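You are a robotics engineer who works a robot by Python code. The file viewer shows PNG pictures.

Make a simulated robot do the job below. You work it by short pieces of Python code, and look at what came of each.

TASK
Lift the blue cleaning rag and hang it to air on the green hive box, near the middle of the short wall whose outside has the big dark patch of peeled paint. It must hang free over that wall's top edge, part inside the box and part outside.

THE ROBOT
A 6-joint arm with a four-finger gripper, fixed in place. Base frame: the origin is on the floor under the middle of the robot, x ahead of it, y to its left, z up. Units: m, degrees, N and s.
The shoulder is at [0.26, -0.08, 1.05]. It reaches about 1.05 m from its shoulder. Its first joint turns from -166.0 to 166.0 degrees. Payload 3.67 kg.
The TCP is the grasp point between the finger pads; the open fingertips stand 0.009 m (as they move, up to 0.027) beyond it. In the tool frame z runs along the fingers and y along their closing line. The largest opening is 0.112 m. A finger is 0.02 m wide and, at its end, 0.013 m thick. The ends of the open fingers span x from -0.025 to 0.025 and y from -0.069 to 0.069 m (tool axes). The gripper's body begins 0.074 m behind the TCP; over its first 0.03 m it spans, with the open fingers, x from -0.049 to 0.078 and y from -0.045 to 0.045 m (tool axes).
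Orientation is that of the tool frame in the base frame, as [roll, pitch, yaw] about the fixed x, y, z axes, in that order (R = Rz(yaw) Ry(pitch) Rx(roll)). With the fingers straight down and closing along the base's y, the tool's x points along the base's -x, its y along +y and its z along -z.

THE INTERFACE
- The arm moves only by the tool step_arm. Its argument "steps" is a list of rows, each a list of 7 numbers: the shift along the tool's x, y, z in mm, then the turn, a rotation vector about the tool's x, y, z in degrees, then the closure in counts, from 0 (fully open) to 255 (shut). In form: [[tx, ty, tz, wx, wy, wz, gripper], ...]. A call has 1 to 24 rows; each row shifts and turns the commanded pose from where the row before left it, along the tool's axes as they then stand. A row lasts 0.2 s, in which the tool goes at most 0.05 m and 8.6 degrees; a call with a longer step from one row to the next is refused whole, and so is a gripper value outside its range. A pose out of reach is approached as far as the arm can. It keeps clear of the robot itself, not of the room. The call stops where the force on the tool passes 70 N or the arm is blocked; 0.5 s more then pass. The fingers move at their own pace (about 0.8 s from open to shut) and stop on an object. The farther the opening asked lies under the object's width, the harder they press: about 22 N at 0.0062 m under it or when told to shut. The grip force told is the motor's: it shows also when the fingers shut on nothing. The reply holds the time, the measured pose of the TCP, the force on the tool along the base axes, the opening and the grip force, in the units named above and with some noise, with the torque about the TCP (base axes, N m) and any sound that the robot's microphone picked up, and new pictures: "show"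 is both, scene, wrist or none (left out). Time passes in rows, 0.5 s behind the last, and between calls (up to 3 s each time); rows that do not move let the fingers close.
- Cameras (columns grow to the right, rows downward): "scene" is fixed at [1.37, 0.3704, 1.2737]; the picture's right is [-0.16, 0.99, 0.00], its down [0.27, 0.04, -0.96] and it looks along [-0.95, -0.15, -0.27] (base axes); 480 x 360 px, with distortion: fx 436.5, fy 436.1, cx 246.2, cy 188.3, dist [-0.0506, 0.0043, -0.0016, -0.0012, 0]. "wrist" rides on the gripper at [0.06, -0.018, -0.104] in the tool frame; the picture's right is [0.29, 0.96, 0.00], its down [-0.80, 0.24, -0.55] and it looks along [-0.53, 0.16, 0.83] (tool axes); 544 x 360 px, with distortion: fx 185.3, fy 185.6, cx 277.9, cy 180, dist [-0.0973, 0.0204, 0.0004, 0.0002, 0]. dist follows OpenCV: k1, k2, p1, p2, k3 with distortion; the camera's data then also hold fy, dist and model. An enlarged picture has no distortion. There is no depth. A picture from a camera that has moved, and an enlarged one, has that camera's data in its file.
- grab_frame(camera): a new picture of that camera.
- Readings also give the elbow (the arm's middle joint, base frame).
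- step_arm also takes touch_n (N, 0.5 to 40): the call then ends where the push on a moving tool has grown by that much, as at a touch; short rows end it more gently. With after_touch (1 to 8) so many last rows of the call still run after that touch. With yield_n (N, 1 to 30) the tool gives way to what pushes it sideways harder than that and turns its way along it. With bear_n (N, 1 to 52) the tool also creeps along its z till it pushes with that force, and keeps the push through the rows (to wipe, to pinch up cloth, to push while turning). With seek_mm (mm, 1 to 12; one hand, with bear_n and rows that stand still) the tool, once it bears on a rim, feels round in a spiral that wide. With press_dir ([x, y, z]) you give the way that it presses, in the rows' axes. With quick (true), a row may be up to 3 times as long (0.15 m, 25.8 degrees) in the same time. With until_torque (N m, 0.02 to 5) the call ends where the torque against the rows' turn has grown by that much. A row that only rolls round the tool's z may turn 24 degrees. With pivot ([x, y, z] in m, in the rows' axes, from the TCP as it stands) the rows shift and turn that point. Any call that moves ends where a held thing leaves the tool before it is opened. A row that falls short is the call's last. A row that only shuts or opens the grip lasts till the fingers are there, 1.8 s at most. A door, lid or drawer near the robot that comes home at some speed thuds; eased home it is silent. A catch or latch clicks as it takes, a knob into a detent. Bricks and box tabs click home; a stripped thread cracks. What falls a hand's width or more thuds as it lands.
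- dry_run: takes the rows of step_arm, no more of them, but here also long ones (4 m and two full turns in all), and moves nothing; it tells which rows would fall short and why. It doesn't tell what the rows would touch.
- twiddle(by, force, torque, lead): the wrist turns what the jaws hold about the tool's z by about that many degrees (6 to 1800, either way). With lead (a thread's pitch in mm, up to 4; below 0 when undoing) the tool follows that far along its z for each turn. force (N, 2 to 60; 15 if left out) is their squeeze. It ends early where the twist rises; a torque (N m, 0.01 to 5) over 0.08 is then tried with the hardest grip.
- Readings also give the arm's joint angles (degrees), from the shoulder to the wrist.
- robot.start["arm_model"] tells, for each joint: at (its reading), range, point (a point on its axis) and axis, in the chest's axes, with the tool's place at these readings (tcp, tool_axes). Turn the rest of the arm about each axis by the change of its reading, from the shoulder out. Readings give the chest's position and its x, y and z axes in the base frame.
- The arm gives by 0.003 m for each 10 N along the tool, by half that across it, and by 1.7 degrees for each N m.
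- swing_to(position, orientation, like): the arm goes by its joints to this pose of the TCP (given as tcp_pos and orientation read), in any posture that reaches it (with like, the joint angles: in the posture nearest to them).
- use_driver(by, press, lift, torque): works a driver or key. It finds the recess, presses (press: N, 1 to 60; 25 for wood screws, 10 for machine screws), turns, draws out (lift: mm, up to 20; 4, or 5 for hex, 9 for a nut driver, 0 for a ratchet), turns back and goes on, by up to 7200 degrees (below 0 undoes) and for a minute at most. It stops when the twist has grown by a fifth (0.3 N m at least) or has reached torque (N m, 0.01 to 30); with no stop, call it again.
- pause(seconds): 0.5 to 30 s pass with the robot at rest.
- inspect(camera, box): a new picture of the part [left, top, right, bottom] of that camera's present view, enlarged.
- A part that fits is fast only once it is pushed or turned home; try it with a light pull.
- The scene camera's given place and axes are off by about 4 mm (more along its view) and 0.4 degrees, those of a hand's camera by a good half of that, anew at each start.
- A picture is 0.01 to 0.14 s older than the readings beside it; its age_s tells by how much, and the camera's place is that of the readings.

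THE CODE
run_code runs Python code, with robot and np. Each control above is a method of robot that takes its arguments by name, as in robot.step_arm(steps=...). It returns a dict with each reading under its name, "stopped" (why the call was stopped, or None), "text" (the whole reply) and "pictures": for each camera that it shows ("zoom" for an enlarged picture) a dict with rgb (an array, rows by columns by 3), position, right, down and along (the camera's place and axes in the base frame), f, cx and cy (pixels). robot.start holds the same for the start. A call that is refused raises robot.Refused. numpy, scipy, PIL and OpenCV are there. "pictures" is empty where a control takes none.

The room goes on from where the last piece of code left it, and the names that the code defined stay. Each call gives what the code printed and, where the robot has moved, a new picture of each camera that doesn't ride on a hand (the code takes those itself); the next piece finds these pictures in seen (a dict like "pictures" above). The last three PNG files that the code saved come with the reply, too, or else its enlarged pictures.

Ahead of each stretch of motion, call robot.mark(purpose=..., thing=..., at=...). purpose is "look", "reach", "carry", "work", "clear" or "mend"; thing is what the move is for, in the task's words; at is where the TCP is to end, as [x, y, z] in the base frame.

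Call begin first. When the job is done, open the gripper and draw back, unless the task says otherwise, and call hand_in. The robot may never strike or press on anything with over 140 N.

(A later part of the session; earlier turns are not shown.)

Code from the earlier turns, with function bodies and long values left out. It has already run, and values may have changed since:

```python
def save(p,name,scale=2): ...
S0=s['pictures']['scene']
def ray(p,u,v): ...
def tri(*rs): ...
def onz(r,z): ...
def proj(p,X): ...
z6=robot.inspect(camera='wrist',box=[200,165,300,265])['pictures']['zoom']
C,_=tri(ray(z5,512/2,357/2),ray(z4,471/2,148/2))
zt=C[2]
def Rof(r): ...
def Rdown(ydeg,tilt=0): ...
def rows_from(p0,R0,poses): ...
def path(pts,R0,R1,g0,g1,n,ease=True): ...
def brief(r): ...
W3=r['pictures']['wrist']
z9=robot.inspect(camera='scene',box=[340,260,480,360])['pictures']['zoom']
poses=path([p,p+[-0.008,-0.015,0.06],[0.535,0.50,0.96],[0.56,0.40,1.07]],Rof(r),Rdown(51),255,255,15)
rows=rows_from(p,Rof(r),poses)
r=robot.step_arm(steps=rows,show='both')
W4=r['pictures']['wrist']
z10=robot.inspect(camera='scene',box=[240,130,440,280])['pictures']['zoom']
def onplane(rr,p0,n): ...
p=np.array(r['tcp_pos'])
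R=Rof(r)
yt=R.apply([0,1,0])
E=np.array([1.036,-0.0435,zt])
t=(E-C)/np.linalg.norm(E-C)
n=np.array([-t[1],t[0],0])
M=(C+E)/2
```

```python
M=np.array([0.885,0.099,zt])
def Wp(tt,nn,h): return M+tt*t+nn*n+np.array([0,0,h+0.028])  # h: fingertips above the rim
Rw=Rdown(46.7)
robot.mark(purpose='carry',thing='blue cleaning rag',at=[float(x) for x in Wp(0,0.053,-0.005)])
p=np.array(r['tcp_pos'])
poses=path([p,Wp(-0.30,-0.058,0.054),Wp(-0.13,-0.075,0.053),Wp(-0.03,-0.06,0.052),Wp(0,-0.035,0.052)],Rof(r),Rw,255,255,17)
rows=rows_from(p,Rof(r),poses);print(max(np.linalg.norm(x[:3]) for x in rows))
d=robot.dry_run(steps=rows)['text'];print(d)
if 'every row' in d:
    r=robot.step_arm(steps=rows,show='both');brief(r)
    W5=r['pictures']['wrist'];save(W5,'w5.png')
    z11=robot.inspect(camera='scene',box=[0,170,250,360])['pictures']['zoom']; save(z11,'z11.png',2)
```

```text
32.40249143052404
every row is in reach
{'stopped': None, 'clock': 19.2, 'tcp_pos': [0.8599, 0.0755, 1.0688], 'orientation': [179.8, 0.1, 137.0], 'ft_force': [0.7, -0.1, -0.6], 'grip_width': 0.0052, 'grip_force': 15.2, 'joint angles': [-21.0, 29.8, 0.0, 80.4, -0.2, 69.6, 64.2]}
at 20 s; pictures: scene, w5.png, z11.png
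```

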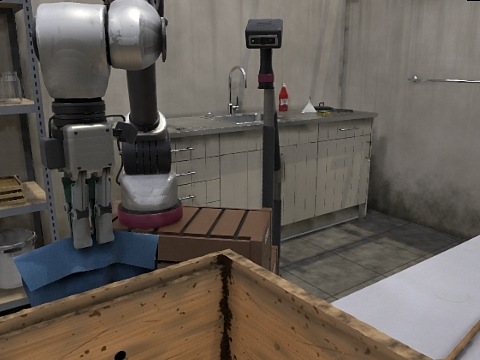

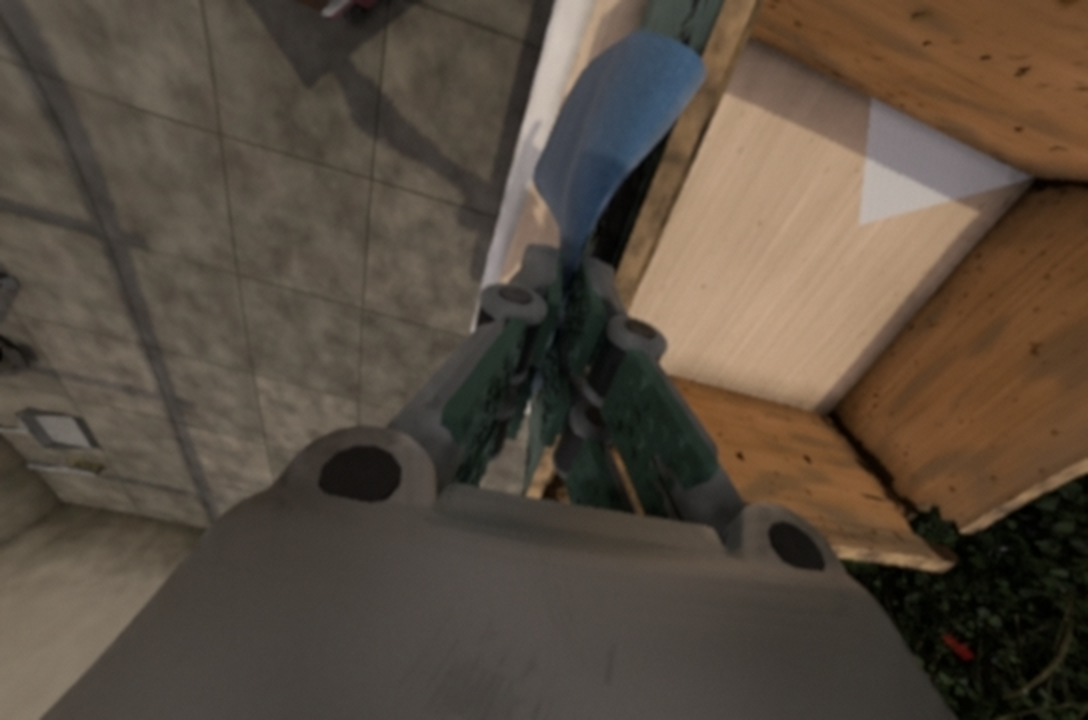

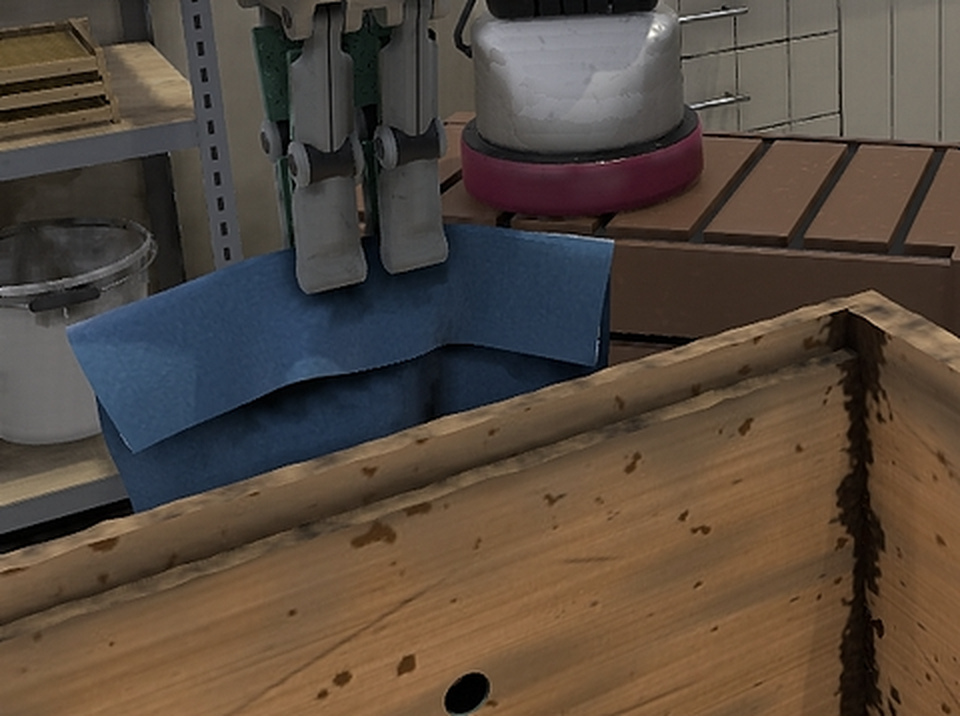

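```python
def wc(X): X=np.array(X)-M;return np.array([X@t,X@n,X[2]]).round(4)
for q in [(703,75),(698,90),(690,52)]:
    X,e=tri(ray(z11,596/2,365/2),ray(W5,q[0]/2,q[1]/2));print(wc(X),e)
for off in (-0.03,-0.015,0,0.01):
    print(off,wc(onplane(ray(z11,596/2,365/2),M+off*n,n)),wc(onplane(ray(z11,133/2,452/2),M+off*n,n)))
print('rim',[wc(onz(ray(W5,q[0]/2,q[1]/2),zt)) for q in [(726,0),(670,135),(620,265)]])
z12=robot.inspect(camera='wrist',box=[240,0,400,150])['pictures']['zoom']; save(z12,'z12.png',2)
```

```text
[-0.0875 -0.0054  0.002 ] [0.0096, 0.0096]
[-0.0843 -0.0042  0.0022] [0.0072, 0.0072]
[-0.0923 -0.0133 -0.0019] [0.0109, 0.0109]
-0.03 [-0.0885 -0.03   -0.012 ] [ 0.0837 -0.03    0.007 ]
-0.015 [-0.0817 -0.015  -0.0041] [ 0.0859 -0.015   0.0145]
0 [-0.0748  0.      0.0038] [0.0881 0.     0.0219]
0.01 [-0.0703  0.01    0.0091] [0.0896 0.01   0.0268]
rim [array([-0.1222, -0.0043,  0.    ]), array([-0.0722, -0.0049,  0.    ]), array([-0.0104, -0.0037,  0.    ])]
at 21 s; pictures: z12.png
```

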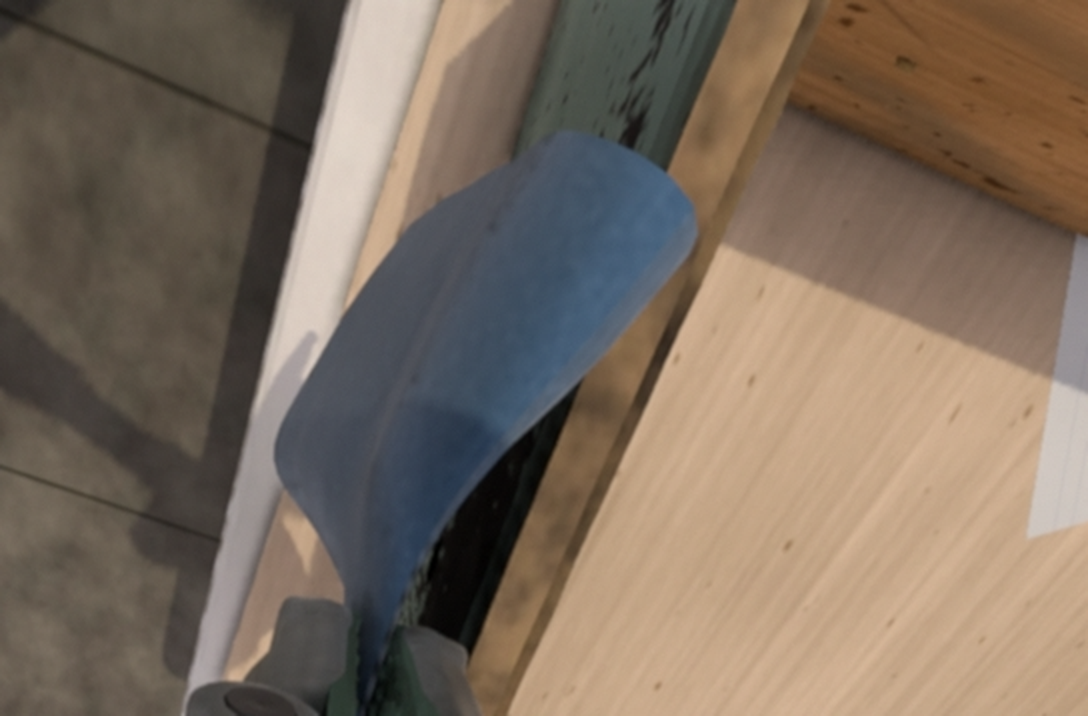

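```python
p=np.array(r['tcp_pos'])
poses=path([p,Wp(0,-0.025,0.065),Wp(0,-0.005,0.070),Wp(0,0.015,0.063),Wp(0,0.027,0.044)],Rof(r),Rw,255,255,8)
r=robot.step_arm(steps=rows_from(p,Rof(r),poses),show='both');brief(r);print(wc(r['tcp_pos']))
W6=r['pictures']['wrist'];save(W6,'w6.png')
z11=robot.inspect(camera='scene',box=[0,170,250,360])['pictures']['zoom']; save(z11,'z11.png',2)
```

```text
{'stopped': None, 'clock': 22.6, 'tcp_pos': [0.9007, 0.1174, 1.0622], 'orientation': [-180.0, 0.3, 136.4], 'ft_force': [-0.7, -0.7, 0.7], 'grip_width': 0.0052, 'grip_force': 14.8, 'joint angles': [-23.1, 37.9, 0.0, 67.3, -0.2, 74.6, 66.8]}
[-0.0012  0.0242  0.0726]
at 23 s; pictures: scene, w6.png, z11.png
```

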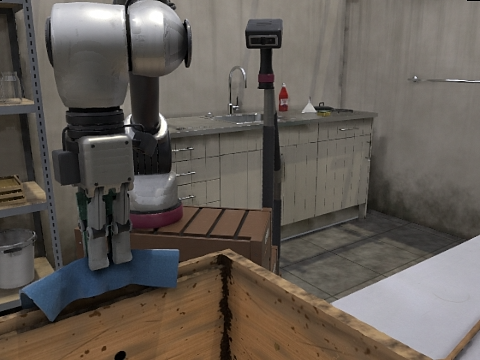

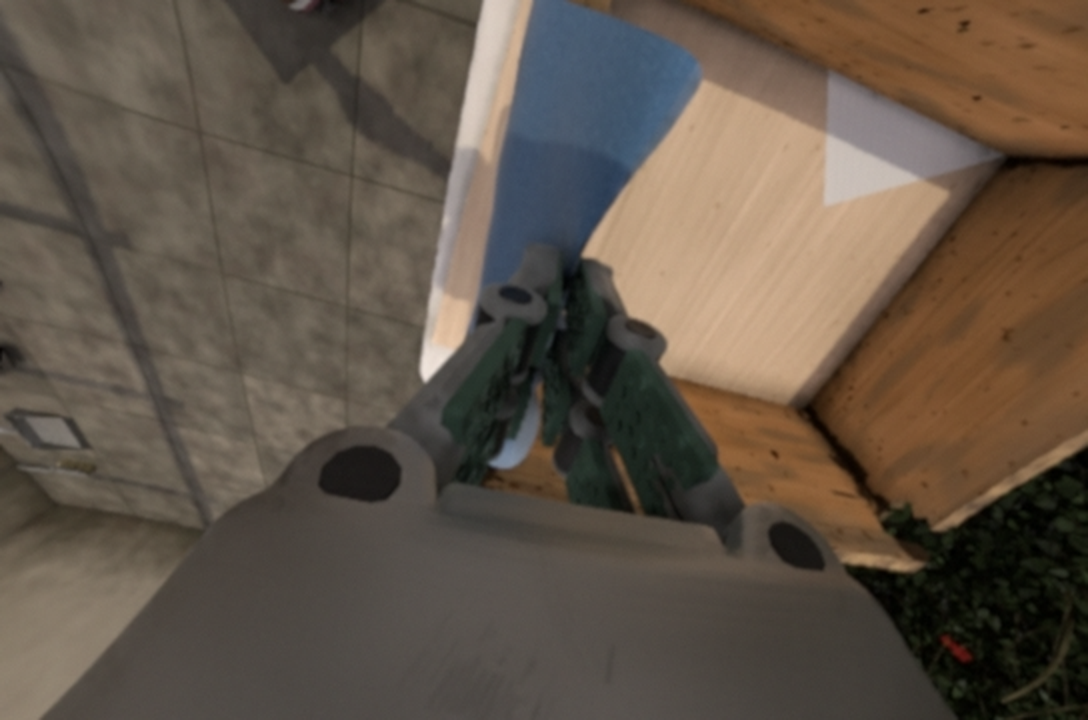

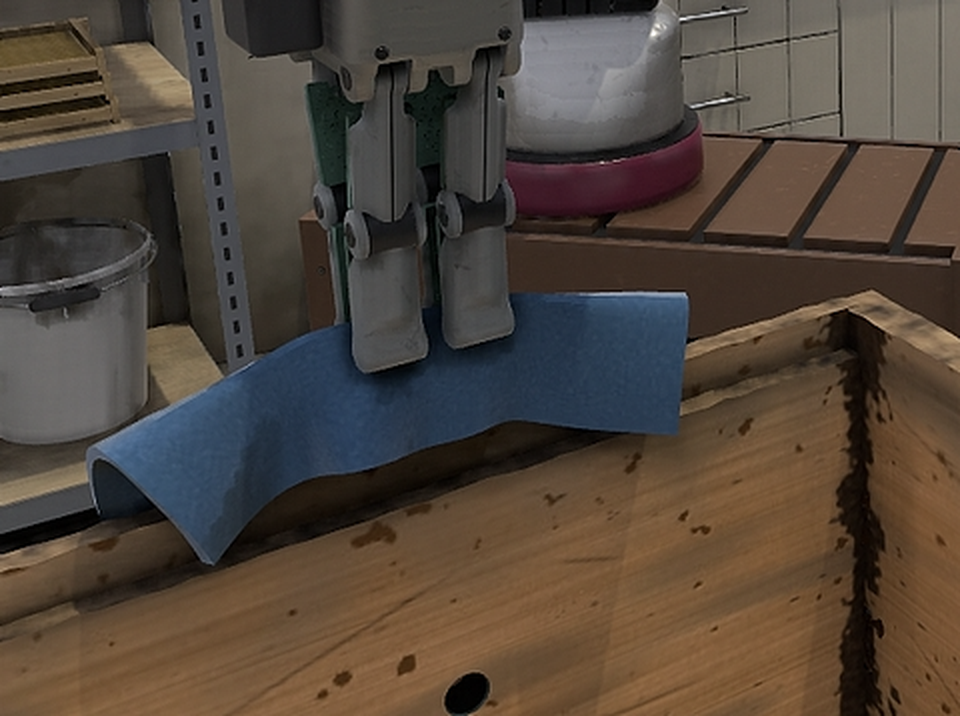

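```python
p=np.array(r['tcp_pos'])
poses=path([p,Wp(-0.001,0.036,0.031),Wp(-0.001,0.044,0.012),Wp(-0.001,0.045,-0.010)],Rof(r),Rw,255,255,6)
r=robot.step_arm(steps=rows_from(p,Rof(r),poses),show='both');brief(r);print(wc(r['tcp_pos']))
W7=r['pictures']['wrist'];save(W7,'w7.png')
z11=robot.inspect(camera='scene',box=[0,170,250,360])['pictures']['zoom']; save(z11,'z11.png',2)
```

```text
{'stopped': None, 'clock': 25.2, 'tcp_pos': [0.917, 0.1346, 1.0054], 'orientation': [180.0, -0.2, 136.5], 'ft_force': [-0.7, 0.4, -0.3], 'grip_width': 0.0052, 'grip_force': 15.1, 'joint angles': [-23.6, 42.9, 0.0, 66.7, 0.3, 70.3, 67.0]}
[-0.0012  0.0479  0.0158]
at 25 s; pictures: scene, w7.png, z11.png
```

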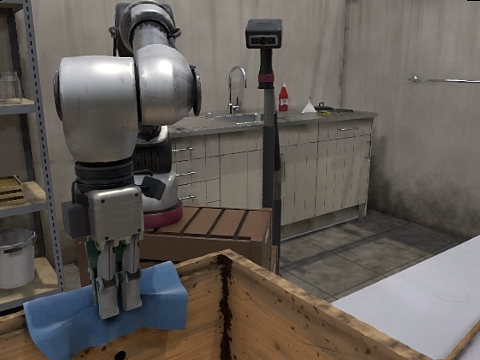

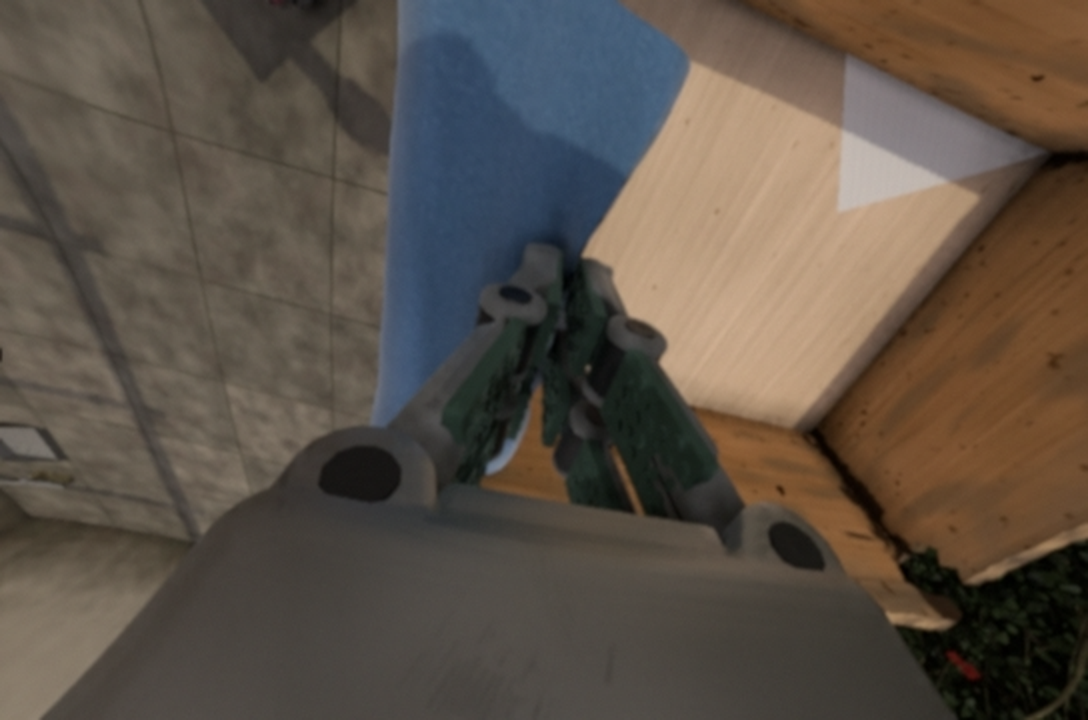

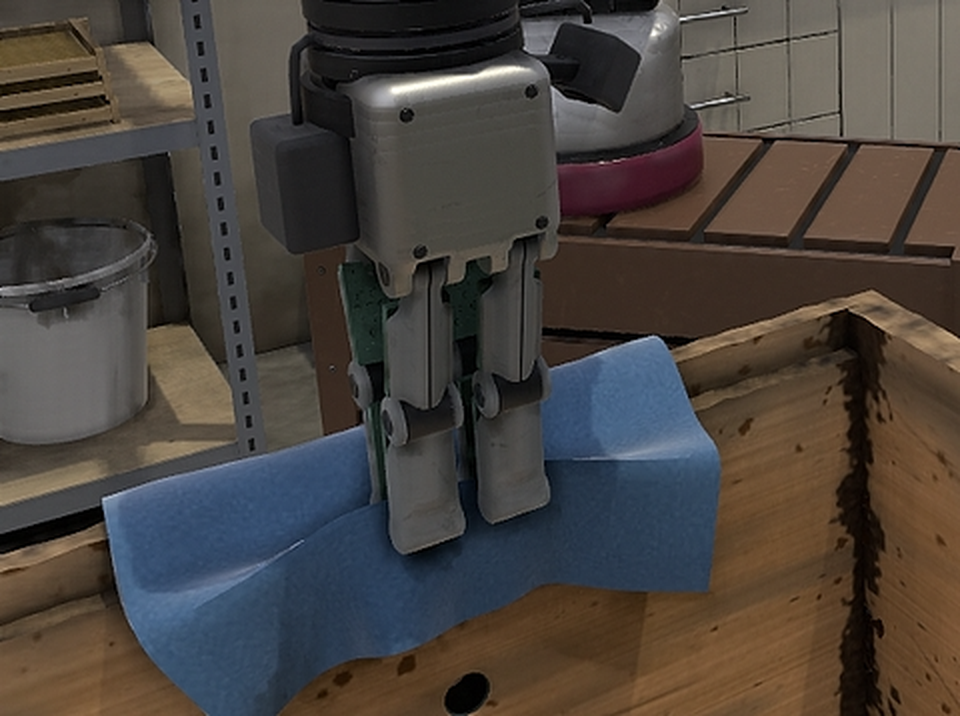

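```python
robot.mark(purpose='clear',thing='blue cleaning rag',at=[float(x) for x in Wp(0,0.053,-0.006)])
r=robot.step_arm(steps=[[0,0,0,0,0,0,195],[0,2,-2,0,0,0,185],[0,3,-4,0,0,0,180]],show='both');brief(r);print(wc(r['tcp_pos']))
W8=r['pictures']['wrist'];save(W8,'w8.png')
z11=robot.inspect(camera='scene',box=[0,170,250,360])['pictures']['zoom']; save(z11,'z11.png',2)
```

```text
{'stopped': None, 'clock': 26.9, 'tcp_pos': [0.9226, 0.1364, 1.0114], 'orientation': [-179.9, -0.3, 136.5], 'ft_force': [0.3, 0.9, -0.1], 'grip_width': 0.0312, 'grip_force': 0.1, 'joint angles': [-23.8, 43.6, 0.0, 64.5, 0.3, 71.9, 67.1]}
[0.0017 0.053  0.0218]
at 27 s; pictures: scene, w8.png, z11.png
```

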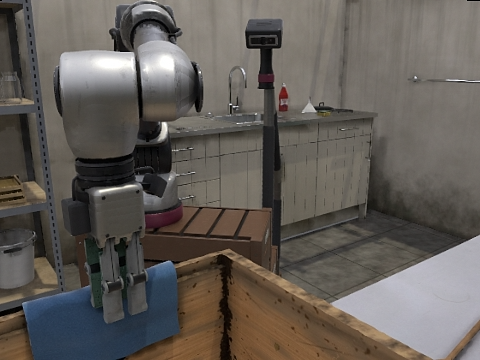

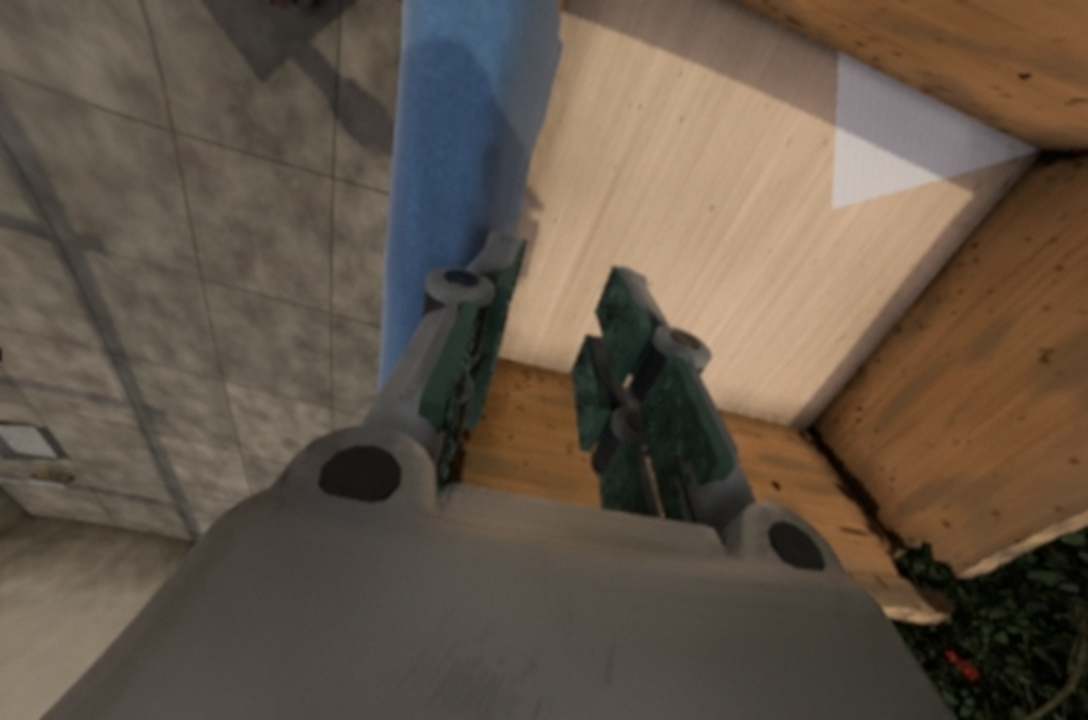

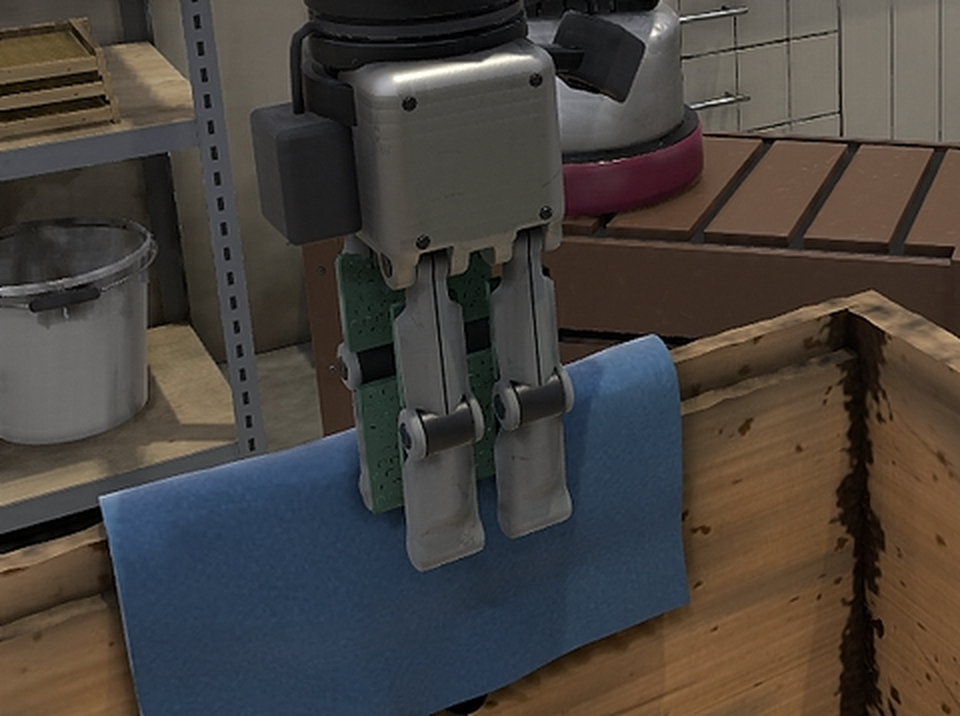

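```python
end=Wp(0.02,-0.16,0.14)
robot.mark(purpose='clear',thing='blue cleaning rag',at=[float(x) for x in end])
p=np.array(r['tcp_pos'])
poses=path([p,Wp(0.002,0.059,0.03),Wp(0.005,0.035,0.09),Wp(0.012,-0.05,0.128),end],Rof(r),Rw,180,0,12)
poses=[(q,Q,180 if i<3 else max(0,180-30*(i-2))) for i,(q,Q,g) in enumerate(poses)]
rows=rows_from(p,Rof(r),poses)
d=robot.dry_run(steps=rows)['text'];print(d,max(np.linalg.norm(x[:3]) for x in rows))
if 'every row' in d:
    r=robot.step_arm(steps=rows,show='both');brief(r);print(wc(r['tcp_pos']))
    W9=r['pictures']['wrist'];save(W9,'w9.png')
    z13=robot.inspect(camera='scene',box=[0,170,250,360])['pictures']['zoom']; save(z13,'z13.png',2)
    z14=robot.inspect(camera='wrist',box=[320,50,520,230])['pictures']['zoom']; save(z14,'z14.png',2)
```

```text
every row is in reach 31.614854638707513
{'stopped': None, 'clock': 30.0, 'tcp_pos': [0.7881, -0.0322, 1.1598], 'orientation': [179.9, 0.4, 136.6], 'ft_force': [-0.1, -0.3, 0.0], 'grip_width': 0.1119, 'grip_force': 0.1, 'joint angles': [-12.7, 15.0, 0.0, 88.8, -0.2, 75.8, 56.2]}
[ 0.0196 -0.1619  0.1702]
at 30 s; pictures: scene, w9.png, z13.png, z14.png
```

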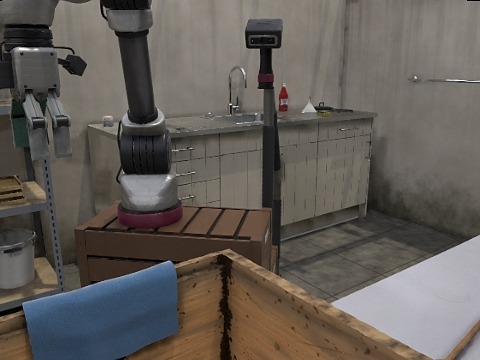

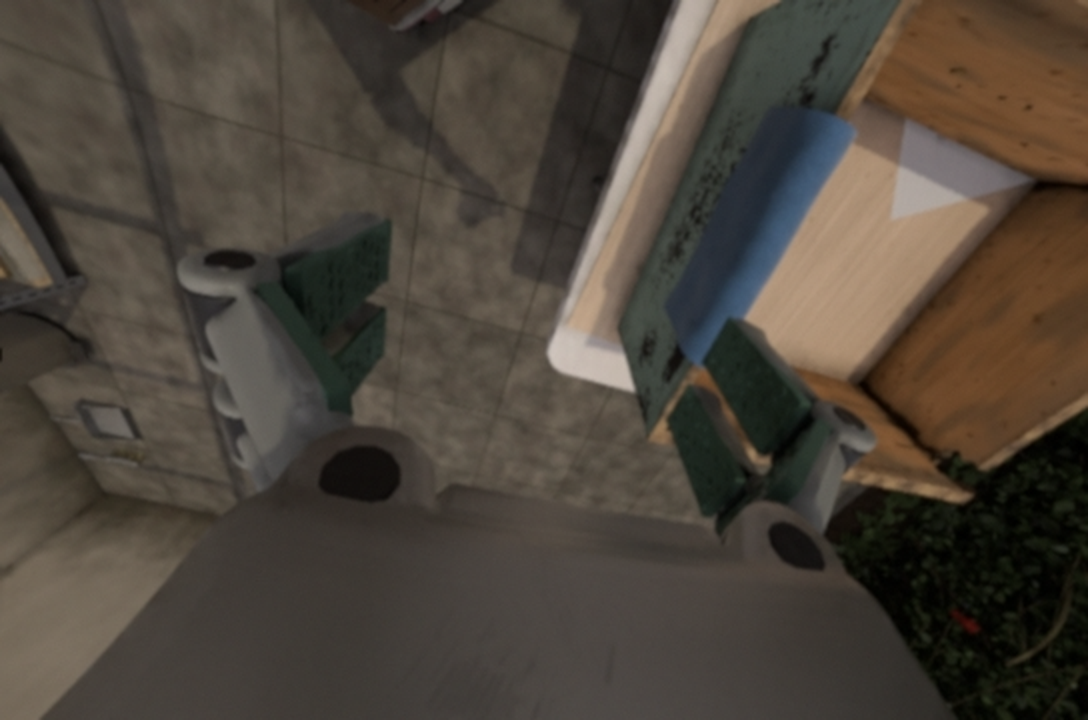

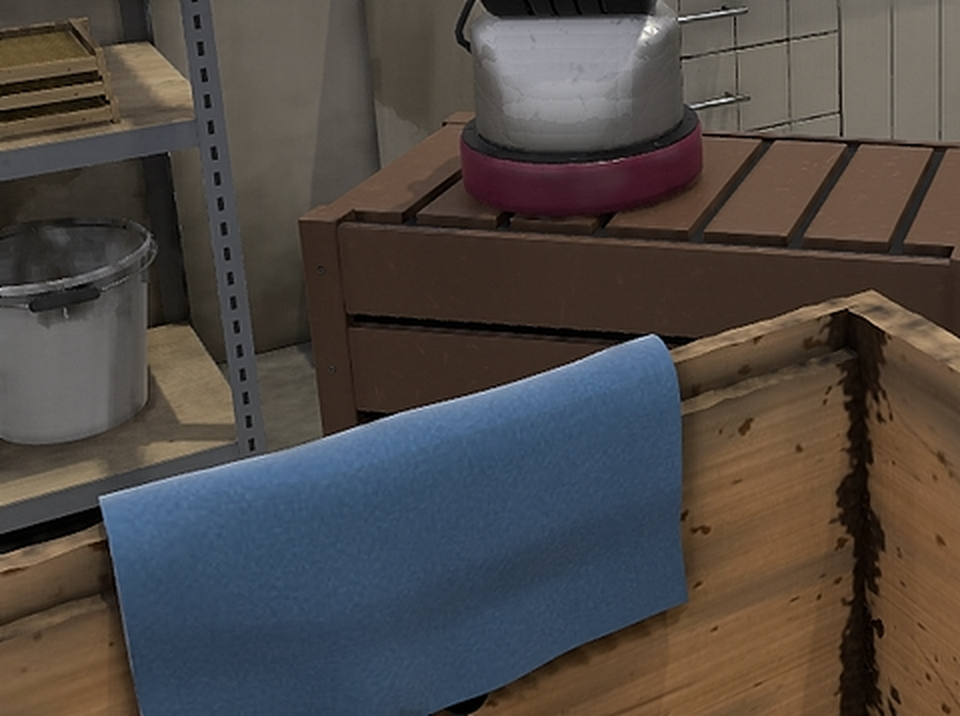

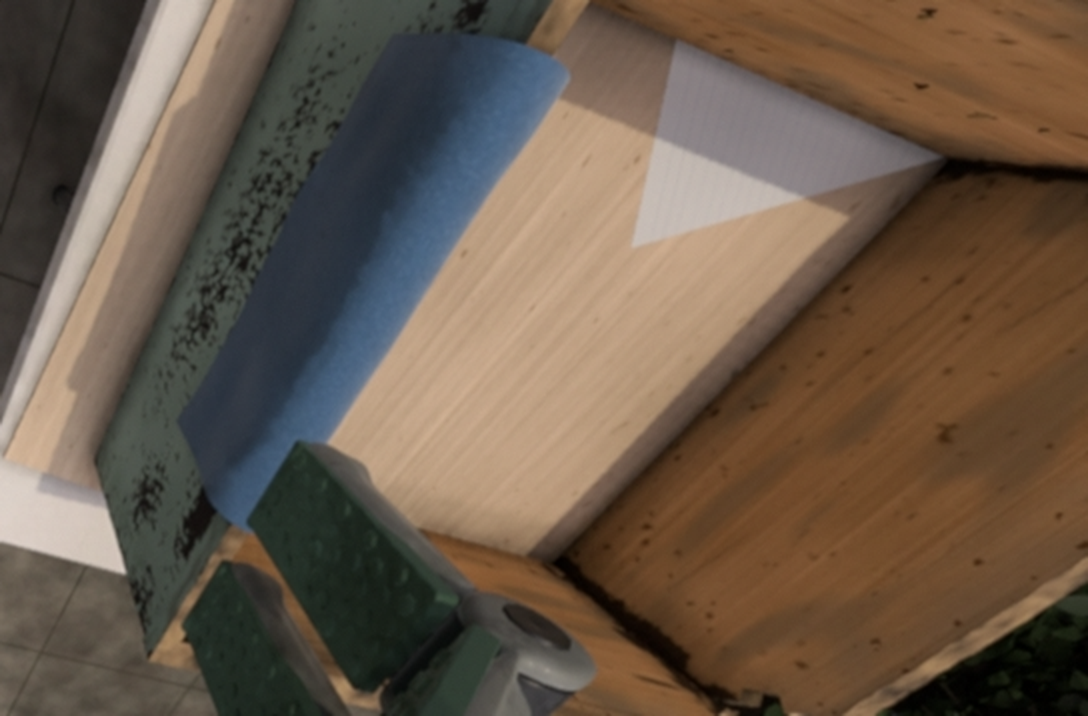

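```python
print('outer corners',[wc(onplane(ray(z14,a/2,b/2),M-0.012*n,n)) for a,b in [(394,35),(178,420)]])
print('wall end',wc(onz(ray(z14,148/2,658/2),zt)),wc(C))
print('inner',[wc(onplane(ray(z13,a/2,b/2),M+0.024*n,n)) for a,b in [(687,600),(430,713)]])
print('top ends',[wc(onplane(ray(z13,a/2,b/2),M,n)) for a,b in [(100,496),(652,335)]])
robot.pause(seconds=3)
z15=robot.inspect(camera='scene',box=[0,170,250,360])['pictures']['zoom']; save(z15,'z15.png',2)
def mask(z): a=z['rgb'].astype(int);return (a[...,2]-a[...,0]>35)
for z in (z13,z15):
    m=mask(z);print(m.sum(),np.argwhere(m).mean(0))
```

```text
outer corners [array([-0.106, -0.012, -0.081]), array([ 0.0959, -0.012 , -0.0996])]
wall end [ 0.205  -0.0048  0.    ] [-0.2043 -0.      0.    ]
inner [array([-0.0966,  0.024 , -0.0967]), array([ 0.0091,  0.024 , -0.1001])]
top ends [array([0.0994, 0.    , 0.0099]), array([-0.0993,  0.    ,  0.0095])]
34660 [272.79091171 200.04197923]
34619 [272.72217568 200.2937982 ]
at 33 s; pictures: scene, z15.png
```

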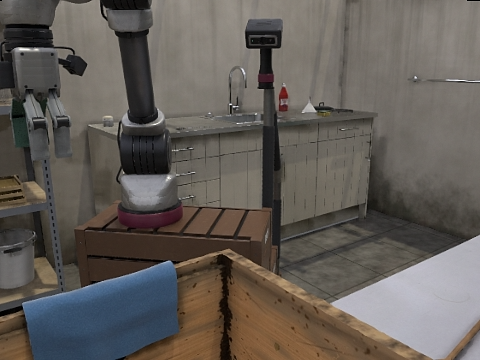

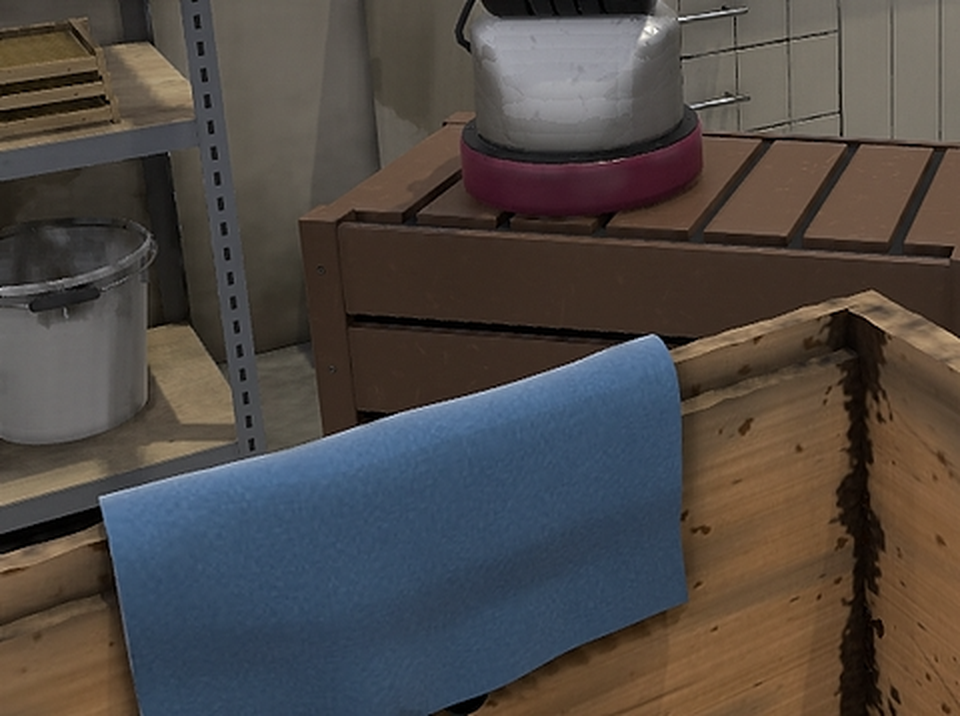

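Request:
hand_in()

```text
Handed in.
```

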